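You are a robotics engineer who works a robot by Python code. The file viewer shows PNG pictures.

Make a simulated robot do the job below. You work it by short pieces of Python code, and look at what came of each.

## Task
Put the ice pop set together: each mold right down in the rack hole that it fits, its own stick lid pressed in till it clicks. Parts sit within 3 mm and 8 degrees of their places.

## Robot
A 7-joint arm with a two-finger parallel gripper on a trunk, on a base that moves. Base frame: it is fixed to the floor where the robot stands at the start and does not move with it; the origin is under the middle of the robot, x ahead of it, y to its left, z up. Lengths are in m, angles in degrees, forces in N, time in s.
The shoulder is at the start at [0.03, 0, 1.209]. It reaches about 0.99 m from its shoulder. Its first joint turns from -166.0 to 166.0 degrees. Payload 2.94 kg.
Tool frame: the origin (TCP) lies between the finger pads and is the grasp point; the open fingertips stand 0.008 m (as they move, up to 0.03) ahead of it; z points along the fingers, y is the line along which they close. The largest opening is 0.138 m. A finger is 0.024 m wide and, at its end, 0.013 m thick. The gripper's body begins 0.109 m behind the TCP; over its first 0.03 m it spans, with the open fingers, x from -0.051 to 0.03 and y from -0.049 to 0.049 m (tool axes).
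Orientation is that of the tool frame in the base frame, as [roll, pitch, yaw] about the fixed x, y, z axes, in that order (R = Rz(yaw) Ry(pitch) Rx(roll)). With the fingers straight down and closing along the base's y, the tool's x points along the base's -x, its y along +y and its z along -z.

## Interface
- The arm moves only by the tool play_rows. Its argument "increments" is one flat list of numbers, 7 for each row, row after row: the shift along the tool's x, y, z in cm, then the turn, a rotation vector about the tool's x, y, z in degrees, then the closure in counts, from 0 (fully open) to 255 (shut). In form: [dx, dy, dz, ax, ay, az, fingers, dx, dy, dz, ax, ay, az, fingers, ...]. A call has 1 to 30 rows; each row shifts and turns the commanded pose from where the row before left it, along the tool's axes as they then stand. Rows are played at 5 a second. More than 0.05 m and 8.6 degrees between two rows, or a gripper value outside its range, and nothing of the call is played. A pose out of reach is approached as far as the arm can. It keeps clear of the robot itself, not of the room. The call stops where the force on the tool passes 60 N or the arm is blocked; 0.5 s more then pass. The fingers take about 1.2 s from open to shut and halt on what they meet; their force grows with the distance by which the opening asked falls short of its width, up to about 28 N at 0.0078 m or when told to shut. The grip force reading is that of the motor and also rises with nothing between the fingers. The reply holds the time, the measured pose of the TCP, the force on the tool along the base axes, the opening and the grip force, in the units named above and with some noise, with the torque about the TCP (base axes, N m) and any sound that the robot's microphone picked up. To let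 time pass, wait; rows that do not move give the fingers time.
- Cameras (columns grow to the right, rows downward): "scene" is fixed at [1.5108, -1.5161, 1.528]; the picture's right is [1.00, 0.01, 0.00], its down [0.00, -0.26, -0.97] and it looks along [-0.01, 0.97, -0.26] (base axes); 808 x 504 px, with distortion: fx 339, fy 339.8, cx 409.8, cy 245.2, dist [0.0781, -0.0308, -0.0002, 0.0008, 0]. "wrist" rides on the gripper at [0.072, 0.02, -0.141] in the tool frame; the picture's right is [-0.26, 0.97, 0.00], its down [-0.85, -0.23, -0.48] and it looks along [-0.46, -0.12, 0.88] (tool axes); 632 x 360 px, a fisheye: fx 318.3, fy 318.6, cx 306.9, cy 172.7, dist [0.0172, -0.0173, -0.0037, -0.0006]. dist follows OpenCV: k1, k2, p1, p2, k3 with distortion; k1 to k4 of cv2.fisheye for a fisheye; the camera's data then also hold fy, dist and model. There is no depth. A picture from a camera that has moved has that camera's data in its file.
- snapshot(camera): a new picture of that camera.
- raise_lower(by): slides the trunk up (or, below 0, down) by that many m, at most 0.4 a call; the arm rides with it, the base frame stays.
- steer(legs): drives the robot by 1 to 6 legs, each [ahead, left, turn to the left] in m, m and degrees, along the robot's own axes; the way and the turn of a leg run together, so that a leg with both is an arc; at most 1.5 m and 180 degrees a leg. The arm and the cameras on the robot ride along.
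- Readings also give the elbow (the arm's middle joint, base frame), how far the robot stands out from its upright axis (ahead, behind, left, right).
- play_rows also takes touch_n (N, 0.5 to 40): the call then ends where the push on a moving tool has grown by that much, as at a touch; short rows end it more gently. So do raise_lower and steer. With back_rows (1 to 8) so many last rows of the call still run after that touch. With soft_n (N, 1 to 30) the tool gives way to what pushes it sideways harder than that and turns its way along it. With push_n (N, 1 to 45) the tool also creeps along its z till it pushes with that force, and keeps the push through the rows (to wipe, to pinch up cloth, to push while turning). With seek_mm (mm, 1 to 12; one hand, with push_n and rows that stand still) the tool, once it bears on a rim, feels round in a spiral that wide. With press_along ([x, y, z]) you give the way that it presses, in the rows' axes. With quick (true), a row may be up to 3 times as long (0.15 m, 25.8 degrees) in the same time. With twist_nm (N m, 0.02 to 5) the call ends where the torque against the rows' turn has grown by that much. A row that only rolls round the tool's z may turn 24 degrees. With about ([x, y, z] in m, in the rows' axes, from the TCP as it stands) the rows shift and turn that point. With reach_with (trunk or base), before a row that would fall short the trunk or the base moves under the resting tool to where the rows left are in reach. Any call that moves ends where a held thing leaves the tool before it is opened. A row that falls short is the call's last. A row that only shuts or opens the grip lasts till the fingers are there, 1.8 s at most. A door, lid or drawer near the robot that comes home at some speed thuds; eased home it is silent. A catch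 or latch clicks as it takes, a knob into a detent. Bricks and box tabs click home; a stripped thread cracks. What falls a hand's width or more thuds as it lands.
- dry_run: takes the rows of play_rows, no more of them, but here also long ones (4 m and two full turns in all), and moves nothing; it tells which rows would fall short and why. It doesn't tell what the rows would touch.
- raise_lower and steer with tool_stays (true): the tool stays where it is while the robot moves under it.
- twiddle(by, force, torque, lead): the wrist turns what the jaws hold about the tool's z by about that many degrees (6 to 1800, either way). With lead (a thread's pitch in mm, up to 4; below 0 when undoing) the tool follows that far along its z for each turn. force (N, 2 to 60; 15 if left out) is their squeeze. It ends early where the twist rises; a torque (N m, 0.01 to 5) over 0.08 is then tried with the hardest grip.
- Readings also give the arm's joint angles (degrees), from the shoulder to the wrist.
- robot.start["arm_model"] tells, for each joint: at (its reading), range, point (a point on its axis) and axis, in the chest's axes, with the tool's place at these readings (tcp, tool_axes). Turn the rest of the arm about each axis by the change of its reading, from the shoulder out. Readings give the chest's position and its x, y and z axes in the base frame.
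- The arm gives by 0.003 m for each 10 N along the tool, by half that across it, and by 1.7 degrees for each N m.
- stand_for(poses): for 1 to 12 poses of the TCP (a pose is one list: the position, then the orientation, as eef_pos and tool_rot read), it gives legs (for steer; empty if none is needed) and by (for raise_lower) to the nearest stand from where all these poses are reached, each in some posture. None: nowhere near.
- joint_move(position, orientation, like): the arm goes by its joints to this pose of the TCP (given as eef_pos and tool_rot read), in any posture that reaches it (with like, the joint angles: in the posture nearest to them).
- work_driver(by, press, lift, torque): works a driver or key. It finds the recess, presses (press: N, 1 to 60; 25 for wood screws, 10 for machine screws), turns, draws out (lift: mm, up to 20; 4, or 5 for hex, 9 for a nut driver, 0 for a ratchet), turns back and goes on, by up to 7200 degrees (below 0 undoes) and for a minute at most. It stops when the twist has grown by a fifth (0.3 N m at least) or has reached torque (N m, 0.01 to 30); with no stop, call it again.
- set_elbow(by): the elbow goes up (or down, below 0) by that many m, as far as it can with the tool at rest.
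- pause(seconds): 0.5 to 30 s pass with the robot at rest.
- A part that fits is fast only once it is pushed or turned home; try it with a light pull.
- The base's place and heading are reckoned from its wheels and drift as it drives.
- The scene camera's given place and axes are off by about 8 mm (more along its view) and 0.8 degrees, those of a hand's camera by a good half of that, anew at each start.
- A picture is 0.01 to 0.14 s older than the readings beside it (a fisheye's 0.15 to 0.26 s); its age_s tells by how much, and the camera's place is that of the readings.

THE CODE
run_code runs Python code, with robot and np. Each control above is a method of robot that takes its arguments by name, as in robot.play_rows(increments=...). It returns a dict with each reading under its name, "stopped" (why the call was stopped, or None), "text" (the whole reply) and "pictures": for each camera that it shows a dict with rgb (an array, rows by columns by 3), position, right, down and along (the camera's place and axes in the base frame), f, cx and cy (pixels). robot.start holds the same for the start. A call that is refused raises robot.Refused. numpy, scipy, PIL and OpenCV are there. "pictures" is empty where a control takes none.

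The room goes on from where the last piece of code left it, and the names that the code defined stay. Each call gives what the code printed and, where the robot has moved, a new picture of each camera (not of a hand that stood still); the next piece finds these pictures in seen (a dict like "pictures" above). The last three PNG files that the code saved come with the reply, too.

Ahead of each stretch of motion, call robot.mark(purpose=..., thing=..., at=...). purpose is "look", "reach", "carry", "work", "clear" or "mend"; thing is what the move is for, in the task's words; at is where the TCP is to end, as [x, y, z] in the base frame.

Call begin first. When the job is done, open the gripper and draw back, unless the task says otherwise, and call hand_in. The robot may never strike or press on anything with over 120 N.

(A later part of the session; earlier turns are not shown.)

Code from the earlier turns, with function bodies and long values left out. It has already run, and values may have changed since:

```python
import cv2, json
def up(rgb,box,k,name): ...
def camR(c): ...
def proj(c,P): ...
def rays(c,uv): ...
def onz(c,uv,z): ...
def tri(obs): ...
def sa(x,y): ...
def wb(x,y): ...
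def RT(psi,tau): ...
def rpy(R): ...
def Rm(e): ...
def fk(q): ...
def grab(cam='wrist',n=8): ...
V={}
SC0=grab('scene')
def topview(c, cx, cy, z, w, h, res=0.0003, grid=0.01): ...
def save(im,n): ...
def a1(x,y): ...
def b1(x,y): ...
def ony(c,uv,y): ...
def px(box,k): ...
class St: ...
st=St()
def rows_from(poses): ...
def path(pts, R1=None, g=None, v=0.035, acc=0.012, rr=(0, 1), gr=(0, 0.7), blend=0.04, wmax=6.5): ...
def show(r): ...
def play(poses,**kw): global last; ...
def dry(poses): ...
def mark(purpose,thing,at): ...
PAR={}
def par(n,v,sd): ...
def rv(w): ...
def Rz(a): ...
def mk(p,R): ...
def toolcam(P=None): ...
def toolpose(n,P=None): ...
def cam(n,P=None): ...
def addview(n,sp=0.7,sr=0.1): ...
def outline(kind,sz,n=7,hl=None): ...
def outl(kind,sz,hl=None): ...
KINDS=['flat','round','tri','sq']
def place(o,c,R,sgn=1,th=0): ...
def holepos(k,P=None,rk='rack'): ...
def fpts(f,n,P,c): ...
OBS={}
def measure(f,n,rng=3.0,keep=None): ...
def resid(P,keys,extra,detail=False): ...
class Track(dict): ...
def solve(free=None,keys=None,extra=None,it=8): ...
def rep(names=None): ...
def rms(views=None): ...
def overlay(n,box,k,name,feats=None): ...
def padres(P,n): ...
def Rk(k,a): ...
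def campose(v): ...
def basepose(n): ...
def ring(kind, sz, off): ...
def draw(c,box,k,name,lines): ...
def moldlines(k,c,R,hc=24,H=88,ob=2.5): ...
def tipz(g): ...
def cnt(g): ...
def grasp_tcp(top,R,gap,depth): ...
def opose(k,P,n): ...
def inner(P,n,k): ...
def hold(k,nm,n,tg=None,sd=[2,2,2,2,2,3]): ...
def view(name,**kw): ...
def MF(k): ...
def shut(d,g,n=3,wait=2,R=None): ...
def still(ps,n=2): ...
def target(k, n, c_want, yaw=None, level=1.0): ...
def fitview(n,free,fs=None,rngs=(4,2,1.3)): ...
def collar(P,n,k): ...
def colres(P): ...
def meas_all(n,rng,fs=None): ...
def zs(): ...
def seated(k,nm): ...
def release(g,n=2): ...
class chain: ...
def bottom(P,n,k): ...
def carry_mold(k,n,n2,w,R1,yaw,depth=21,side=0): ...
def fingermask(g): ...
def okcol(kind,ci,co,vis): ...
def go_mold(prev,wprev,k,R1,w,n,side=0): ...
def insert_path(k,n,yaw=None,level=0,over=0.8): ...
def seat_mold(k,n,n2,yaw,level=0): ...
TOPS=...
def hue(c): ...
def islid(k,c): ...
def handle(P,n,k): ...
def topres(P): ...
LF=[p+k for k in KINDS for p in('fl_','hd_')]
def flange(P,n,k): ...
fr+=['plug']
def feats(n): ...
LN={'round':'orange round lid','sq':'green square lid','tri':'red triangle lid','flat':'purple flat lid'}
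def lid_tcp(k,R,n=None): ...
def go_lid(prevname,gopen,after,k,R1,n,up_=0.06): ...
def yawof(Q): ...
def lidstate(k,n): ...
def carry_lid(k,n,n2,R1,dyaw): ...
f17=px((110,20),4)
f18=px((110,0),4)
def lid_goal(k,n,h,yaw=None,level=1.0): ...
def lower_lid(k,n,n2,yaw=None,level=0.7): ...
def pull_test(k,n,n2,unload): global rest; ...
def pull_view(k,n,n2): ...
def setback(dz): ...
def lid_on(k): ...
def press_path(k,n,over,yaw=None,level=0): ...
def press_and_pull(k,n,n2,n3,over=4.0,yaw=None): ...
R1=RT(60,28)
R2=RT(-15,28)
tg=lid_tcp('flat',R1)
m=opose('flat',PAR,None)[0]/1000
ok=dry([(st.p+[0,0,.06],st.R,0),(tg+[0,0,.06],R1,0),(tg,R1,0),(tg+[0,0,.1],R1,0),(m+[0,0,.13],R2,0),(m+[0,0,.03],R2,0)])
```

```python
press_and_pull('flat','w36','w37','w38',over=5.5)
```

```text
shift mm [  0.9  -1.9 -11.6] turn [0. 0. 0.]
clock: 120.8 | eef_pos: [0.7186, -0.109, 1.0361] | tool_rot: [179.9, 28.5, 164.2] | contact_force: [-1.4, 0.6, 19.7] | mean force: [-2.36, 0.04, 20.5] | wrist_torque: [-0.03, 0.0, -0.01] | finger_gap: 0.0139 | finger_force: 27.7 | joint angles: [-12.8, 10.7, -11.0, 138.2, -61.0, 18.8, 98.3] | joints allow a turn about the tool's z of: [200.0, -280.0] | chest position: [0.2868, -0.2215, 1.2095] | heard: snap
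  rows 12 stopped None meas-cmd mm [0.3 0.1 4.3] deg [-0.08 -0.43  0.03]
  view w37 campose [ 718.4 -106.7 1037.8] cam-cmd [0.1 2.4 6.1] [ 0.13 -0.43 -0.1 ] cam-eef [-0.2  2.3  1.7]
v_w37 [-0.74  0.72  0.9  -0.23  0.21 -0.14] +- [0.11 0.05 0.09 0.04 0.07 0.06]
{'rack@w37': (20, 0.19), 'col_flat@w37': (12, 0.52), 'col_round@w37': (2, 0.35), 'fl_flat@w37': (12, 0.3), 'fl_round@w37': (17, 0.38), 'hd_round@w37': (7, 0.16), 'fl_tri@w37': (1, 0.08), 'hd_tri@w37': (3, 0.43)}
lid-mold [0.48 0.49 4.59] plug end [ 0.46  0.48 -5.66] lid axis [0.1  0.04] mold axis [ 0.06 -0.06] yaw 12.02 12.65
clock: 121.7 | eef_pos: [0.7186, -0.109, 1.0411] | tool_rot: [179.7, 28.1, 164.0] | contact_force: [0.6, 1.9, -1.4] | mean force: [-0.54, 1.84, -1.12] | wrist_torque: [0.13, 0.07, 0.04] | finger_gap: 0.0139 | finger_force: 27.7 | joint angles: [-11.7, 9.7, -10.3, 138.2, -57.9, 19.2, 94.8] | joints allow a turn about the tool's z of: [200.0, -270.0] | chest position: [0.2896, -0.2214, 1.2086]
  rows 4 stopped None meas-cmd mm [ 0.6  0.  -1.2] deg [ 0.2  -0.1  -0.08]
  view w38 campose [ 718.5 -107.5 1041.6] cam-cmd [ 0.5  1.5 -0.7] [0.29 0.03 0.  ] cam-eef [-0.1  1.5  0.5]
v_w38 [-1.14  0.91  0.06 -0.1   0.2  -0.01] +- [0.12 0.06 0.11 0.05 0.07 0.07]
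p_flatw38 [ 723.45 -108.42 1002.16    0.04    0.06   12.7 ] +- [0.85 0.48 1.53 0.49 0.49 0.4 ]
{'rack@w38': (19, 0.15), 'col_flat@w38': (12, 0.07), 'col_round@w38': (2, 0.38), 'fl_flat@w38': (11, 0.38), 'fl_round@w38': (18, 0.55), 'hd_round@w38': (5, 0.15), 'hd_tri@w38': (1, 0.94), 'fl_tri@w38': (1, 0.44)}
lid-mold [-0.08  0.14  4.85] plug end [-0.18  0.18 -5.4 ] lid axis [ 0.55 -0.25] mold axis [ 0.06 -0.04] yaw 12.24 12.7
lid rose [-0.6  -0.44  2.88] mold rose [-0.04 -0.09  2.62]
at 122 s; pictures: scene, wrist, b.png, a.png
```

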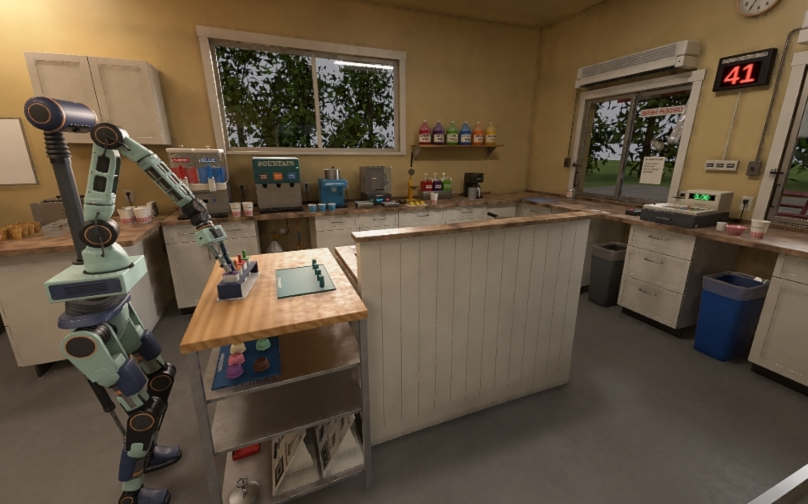

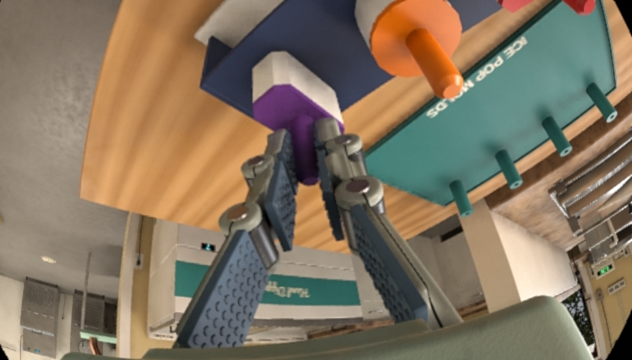

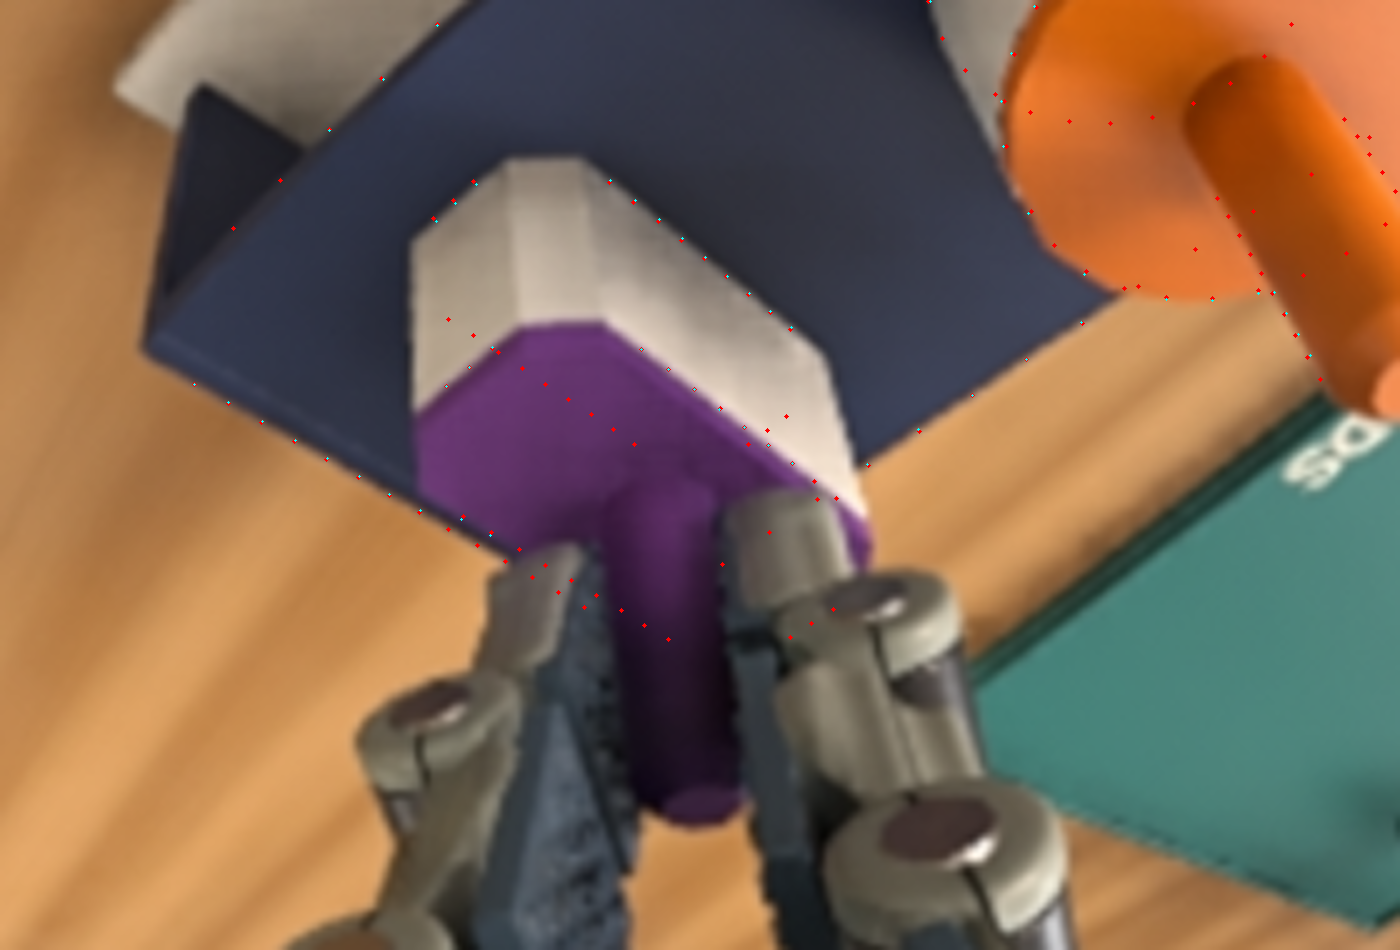

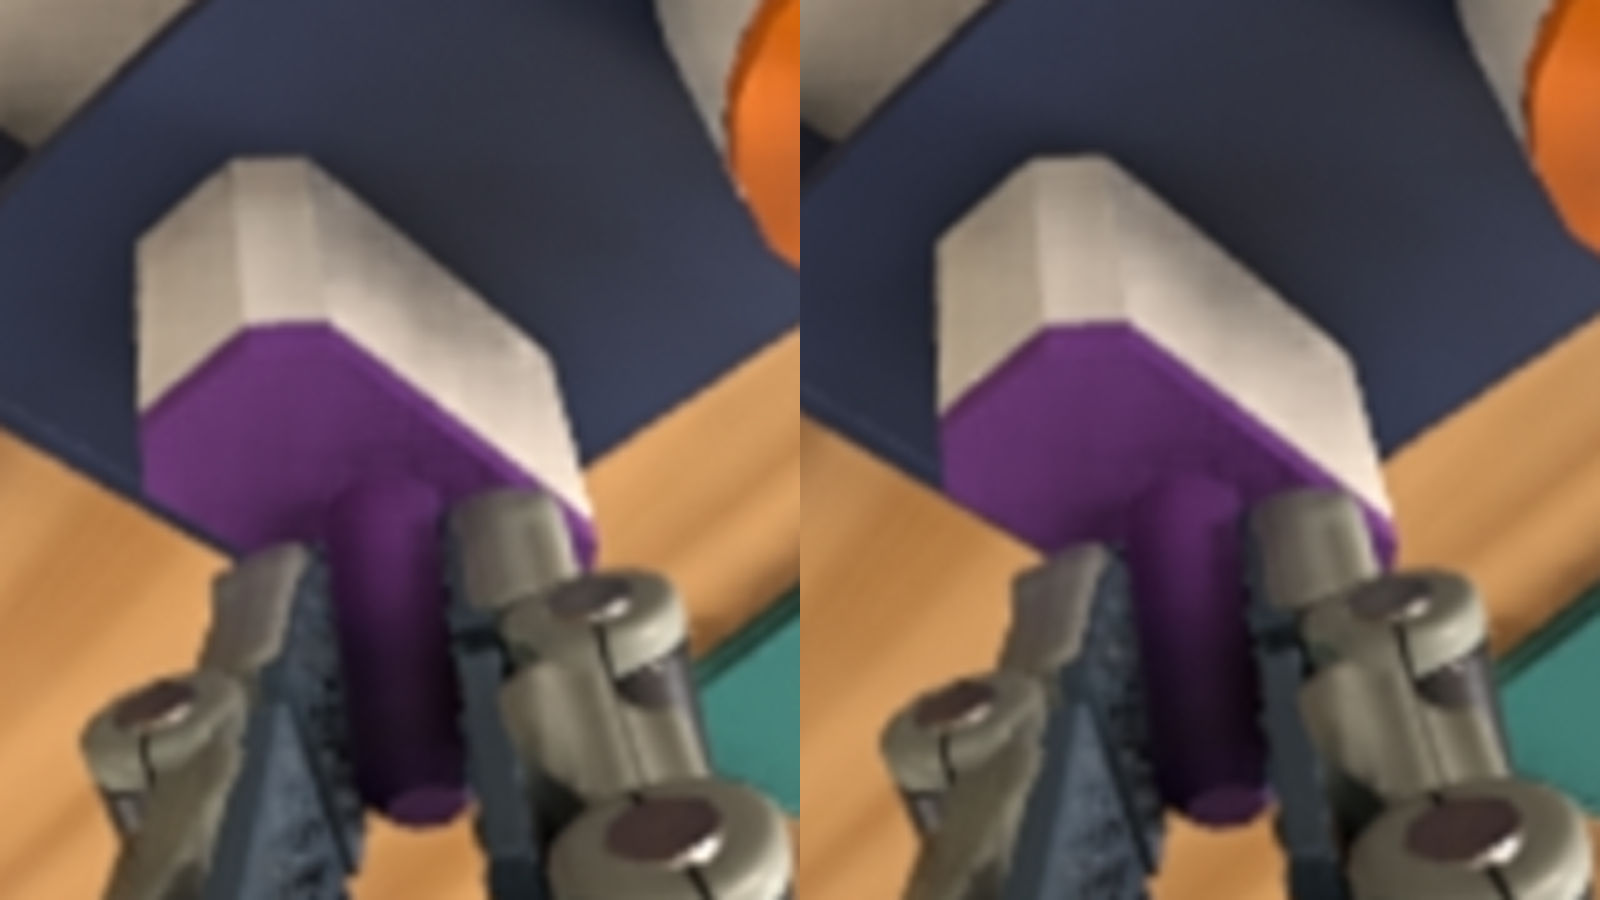

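```python
st.p=st.p; play(still([(st.p+[0,0.0004,-0.0035],st.R.copy(),st.g),(st.p+[0,0.0004,-0.005],st.R.copy(),st.g)],1))
end=np.array([0.69,-0.02,1.18])
with chain() as ch:
    ch.add(release(cnt(34),1)); ch.add(still(path([st.p+[0,0,0.085],end],RT(20,5),g=0,gr=(.35,.95),rr=(.25,1),blend=[(0.035,0.05)])))
if dry(ch.ps):
    mark('clear',LN['flat'],end); play(ch.ps[:1]); lid_on('flat'); play(ch.ps[1:]); view('w39',n=10)
    E=[p+k for k in KINDS for p in('e_','el_')]
    fitview('w39',E); solve(E+['v_w39'],[x for x in OBS if int(x[1][1:])>=23],[])
    for k in KINDS:
        print(k,'mold-hole',np.round(opose(k,PAR,'w39')[0]-holepos(k),1)); lidstate(k,'w39')
    up(V['w39']['rgb'],(130,0,530,170),4,'a.png'); SC1=grab('scene'); save(np.vstack([cv2.resize(np.ascontiguousarray(x['rgb'][235:310,200:345]),None,fx=8,fy=8,interpolation=cv2.INTER_CUBIC) for x in(SC0,SC1)]),'b.png')
```

```text
clock: 122.4 | eef_pos: [0.7174, -0.1095, 1.0371] | tool_rot: [179.6, 28.2, 164.0] | contact_force: [-0.5, 2.3, 2.7] | wrist_torque: [0.12, -0.04, 0.09] | finger_gap: 0.0139 | finger_force: 27.9 | joint angles: [-12.4, 10.3, -10.9, 138.5, -60.3, 18.6, 97.4] | joints allow a turn about the tool's z of: [200.0, -280.0] | chest position: [0.2892, -0.2214, 1.2088]
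  rows 3 stopped None meas-cmd mm [-0.6 -0.9 -0.2] deg [ 0.26 -0.22 -0.03]
dry: 20 every row is in reach
clock: 123.2 | eef_pos: [0.7177, -0.1093, 1.0363] | tool_rot: [-180.0, 28.3, 164.2] | contact_force: [1.0, 0.4, 0.4] | mean force: [0.06, 0.93, 0.57] | wrist_torque: [0.02, -0.01, 0.03] | finger_gap: 0.0337 | finger_force: 0.1 | joint angles: [-12.7, 10.7, -11.0, 138.3, -60.7, 19.0, 98.0] | joints allow a turn about the tool's z of: [200.0, -280.0] | chest position: [0.2895, -0.2217, 1.2087]
  rows 1 stopped None meas-cmd mm [-0.3 -0.7 -1. ] deg [-0.11 -0.22 -0.02]
clock: 127.1 | eef_pos: [0.6903, -0.0212, 1.1796] | tool_rot: [-179.7, 5.1, -160.0] | contact_force: [0.8, -0.5, 0.6] | mean force: [0.15, -0.25, -0.06] | wrist_torque: [0.0, -0.01, -0.02] | finger_gap: 0.138 | finger_force: 0.1 | joint angles: [-8.9, 4.6, -5.4, 110.2, -0.5, 60.2, 7.5] | joints allow a turn about the tool's z of: [160.0, -180.0] | chest position: [0.2895, -0.2216, 1.2087]
  rows 19 stopped None meas-cmd mm [ 0.3 -1.2 -0.4] deg [-0.25 -0.2  -0.03]
  view w39 campose [ 689.9  -20.1 1179.7] cam-cmd [-0.1 -0.1 -0.3] [-0.16 -0.21 -0.13] cam-eef [-0.4  1.1  0.1]
v_w39 [ 0.35  0.6   0.99  0.04 -0.06  0.04] +- [0.29 0.32 0.15 0.07 0.07 0.04]
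e_flat [ 723.46 -108.38  999.55    0.05    0.08   12.94] +- [0.34 0.31 0.92 0.48 0.48 0.61]
el_flat [ 723.17 -107.96 1006.17    0.57   -1.28   12.64] +- [0.38 0.29 1.05 0.69 0.76 0.58]
e_round [707.05 -32.26 999.44  -0.15   0.18  12.75] +- [0.3  0.28 0.94 0.47 0.48 2.  ]
el_round [ 706.29  -32.19 1006.6    -0.62    0.29   12.75] +- [0.26 0.16 0.79 0.89 0.84 3.  ]
e_tri [689.72  43.64 999.62  -0.14   0.26  12.92] +- [0.68 0.36 0.96 0.48 0.5  0.66]
el_tri [ 688.76   42.88 1007.33    0.49   -0.63   11.7 ] +- [0.24 0.26 0.89 0.92 0.94 0.41]
e_sq [672.76 119.71 999.63  -0.1   -0.02  12.5 ] +- [0.34 0.69 0.96 0.5  0.48 1.09]
el_sq [ 672.05  118.84 1005.99    1.12   -0.61   12.5 ] +- [0.23 0.44 0.9  0.81 0.83 0.72]
{'rack@w39': (84, 0.15), 'col_flat@w39': (12, 0.16), 'col_round@w39': (12, 0.1), 'col_tri@w39': (8, 0.08), 'col_sq@w39': (6, 0.14), 'fl_flat@w39': (18, 0.44), 'hd_flat@w39': (3, 0.18), 'fl_round@w39': (28, 0.35), 'fl_tri@w39': (24, 0.24), 'fl_sq@w39': (23, 0.39)}
flat mold-hole [-0.6 -0.3 30.1]
lid-mold [-0.33  0.43  6.54] plug end [-0.11  0.53 -3.71] lid axis [-1.28 -0.56] mold axis [ 0.1  -0.07] yaw 12.58 12.88
round mold-hole [ 0.  -0.1 30.7]
lid-mold [-0.31  0.18  4.74] plug end [-0.44  0.14 -5.51] lid axis [0.71 0.27] mold axis [-0.21 -0.19] yaw -0.0 -0.0
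tri mold-hole [ 0.3 -0.3 30.3]
lid-mold [-0.52 -0.16  5.2 ] plug end [-0.4   0.   -5.05] lid axis [-0.71 -0.9 ] mold axis [0.26 0.13] yaw 11.48 12.9
sq mold-hole [ 0.5 -0.2 29.7]
lid-mold [-0.26 -0.05  4.97] plug end [-0.12  0.02 -5.28] lid axis [-0.78 -0.39] mold axis [-0.08  0.11] yaw 12.23 12.22
at 127 s; pictures: scene, wrist, a.png, b.png
```

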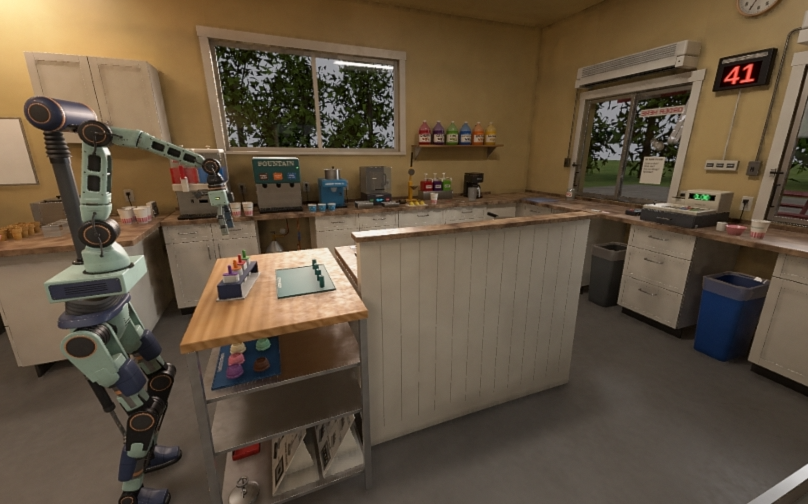

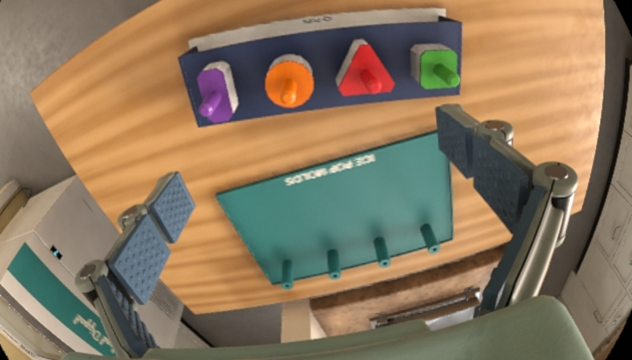

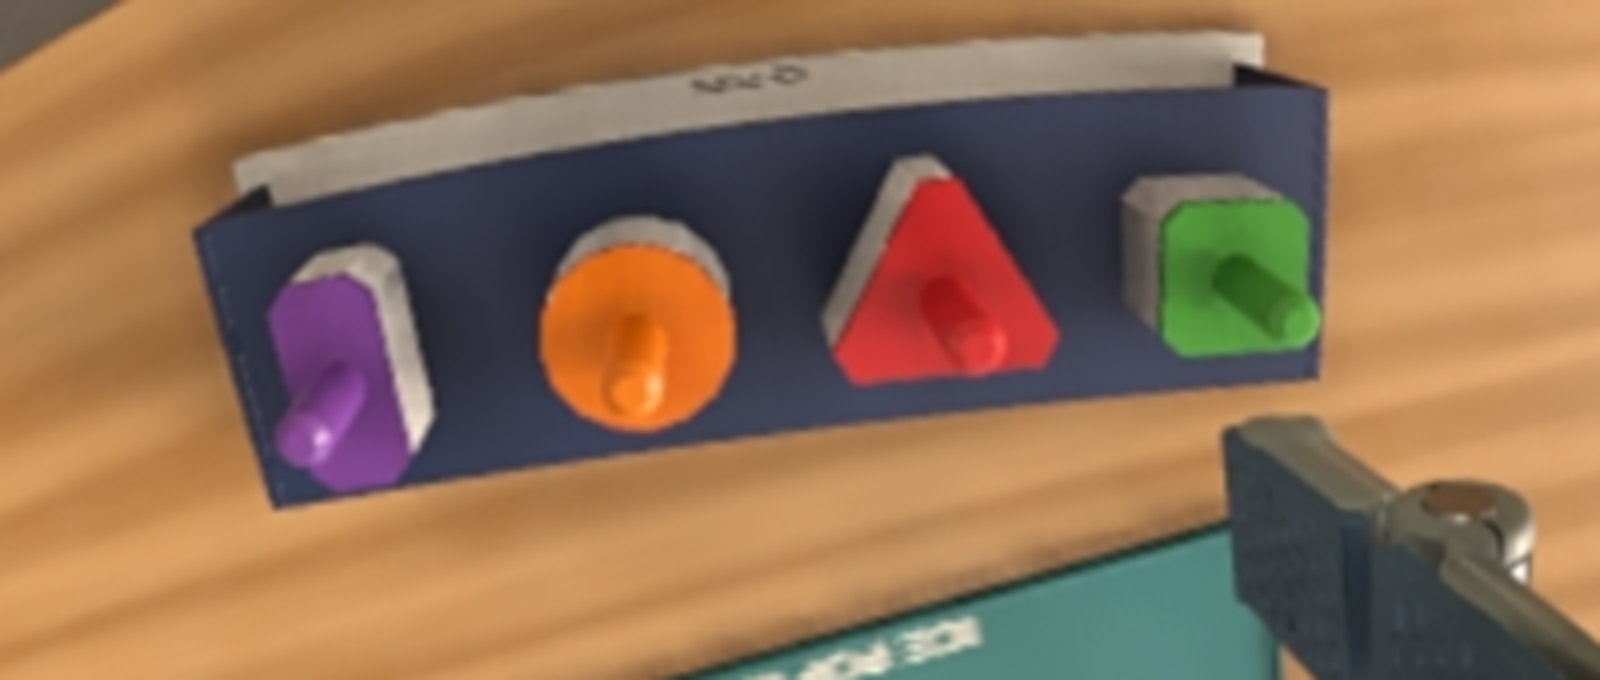

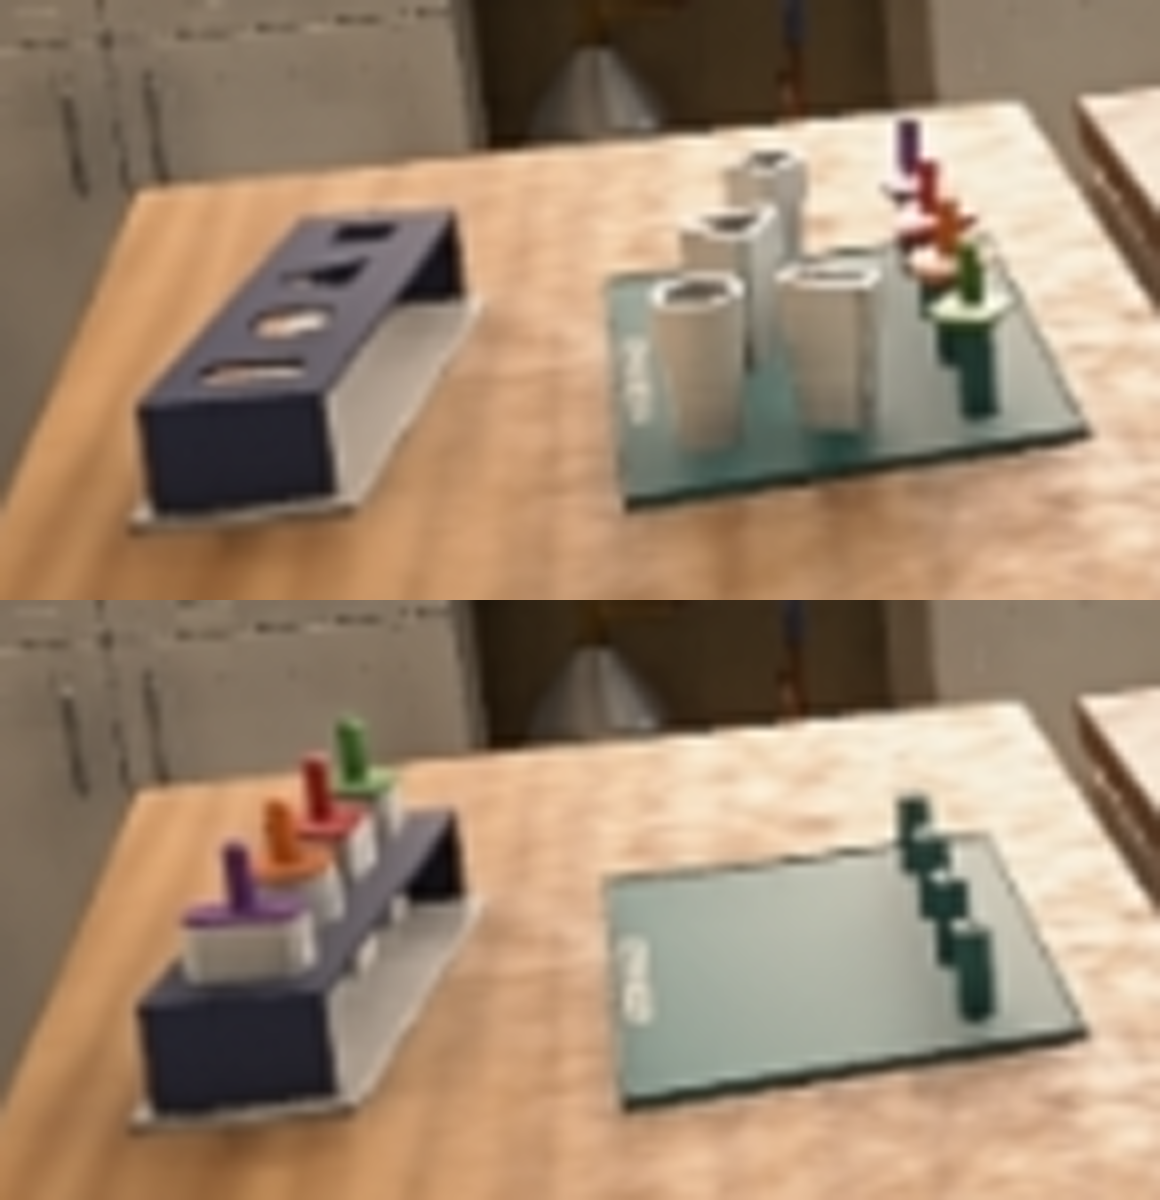

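Request:
hand_in()

```text
Handed in.
```

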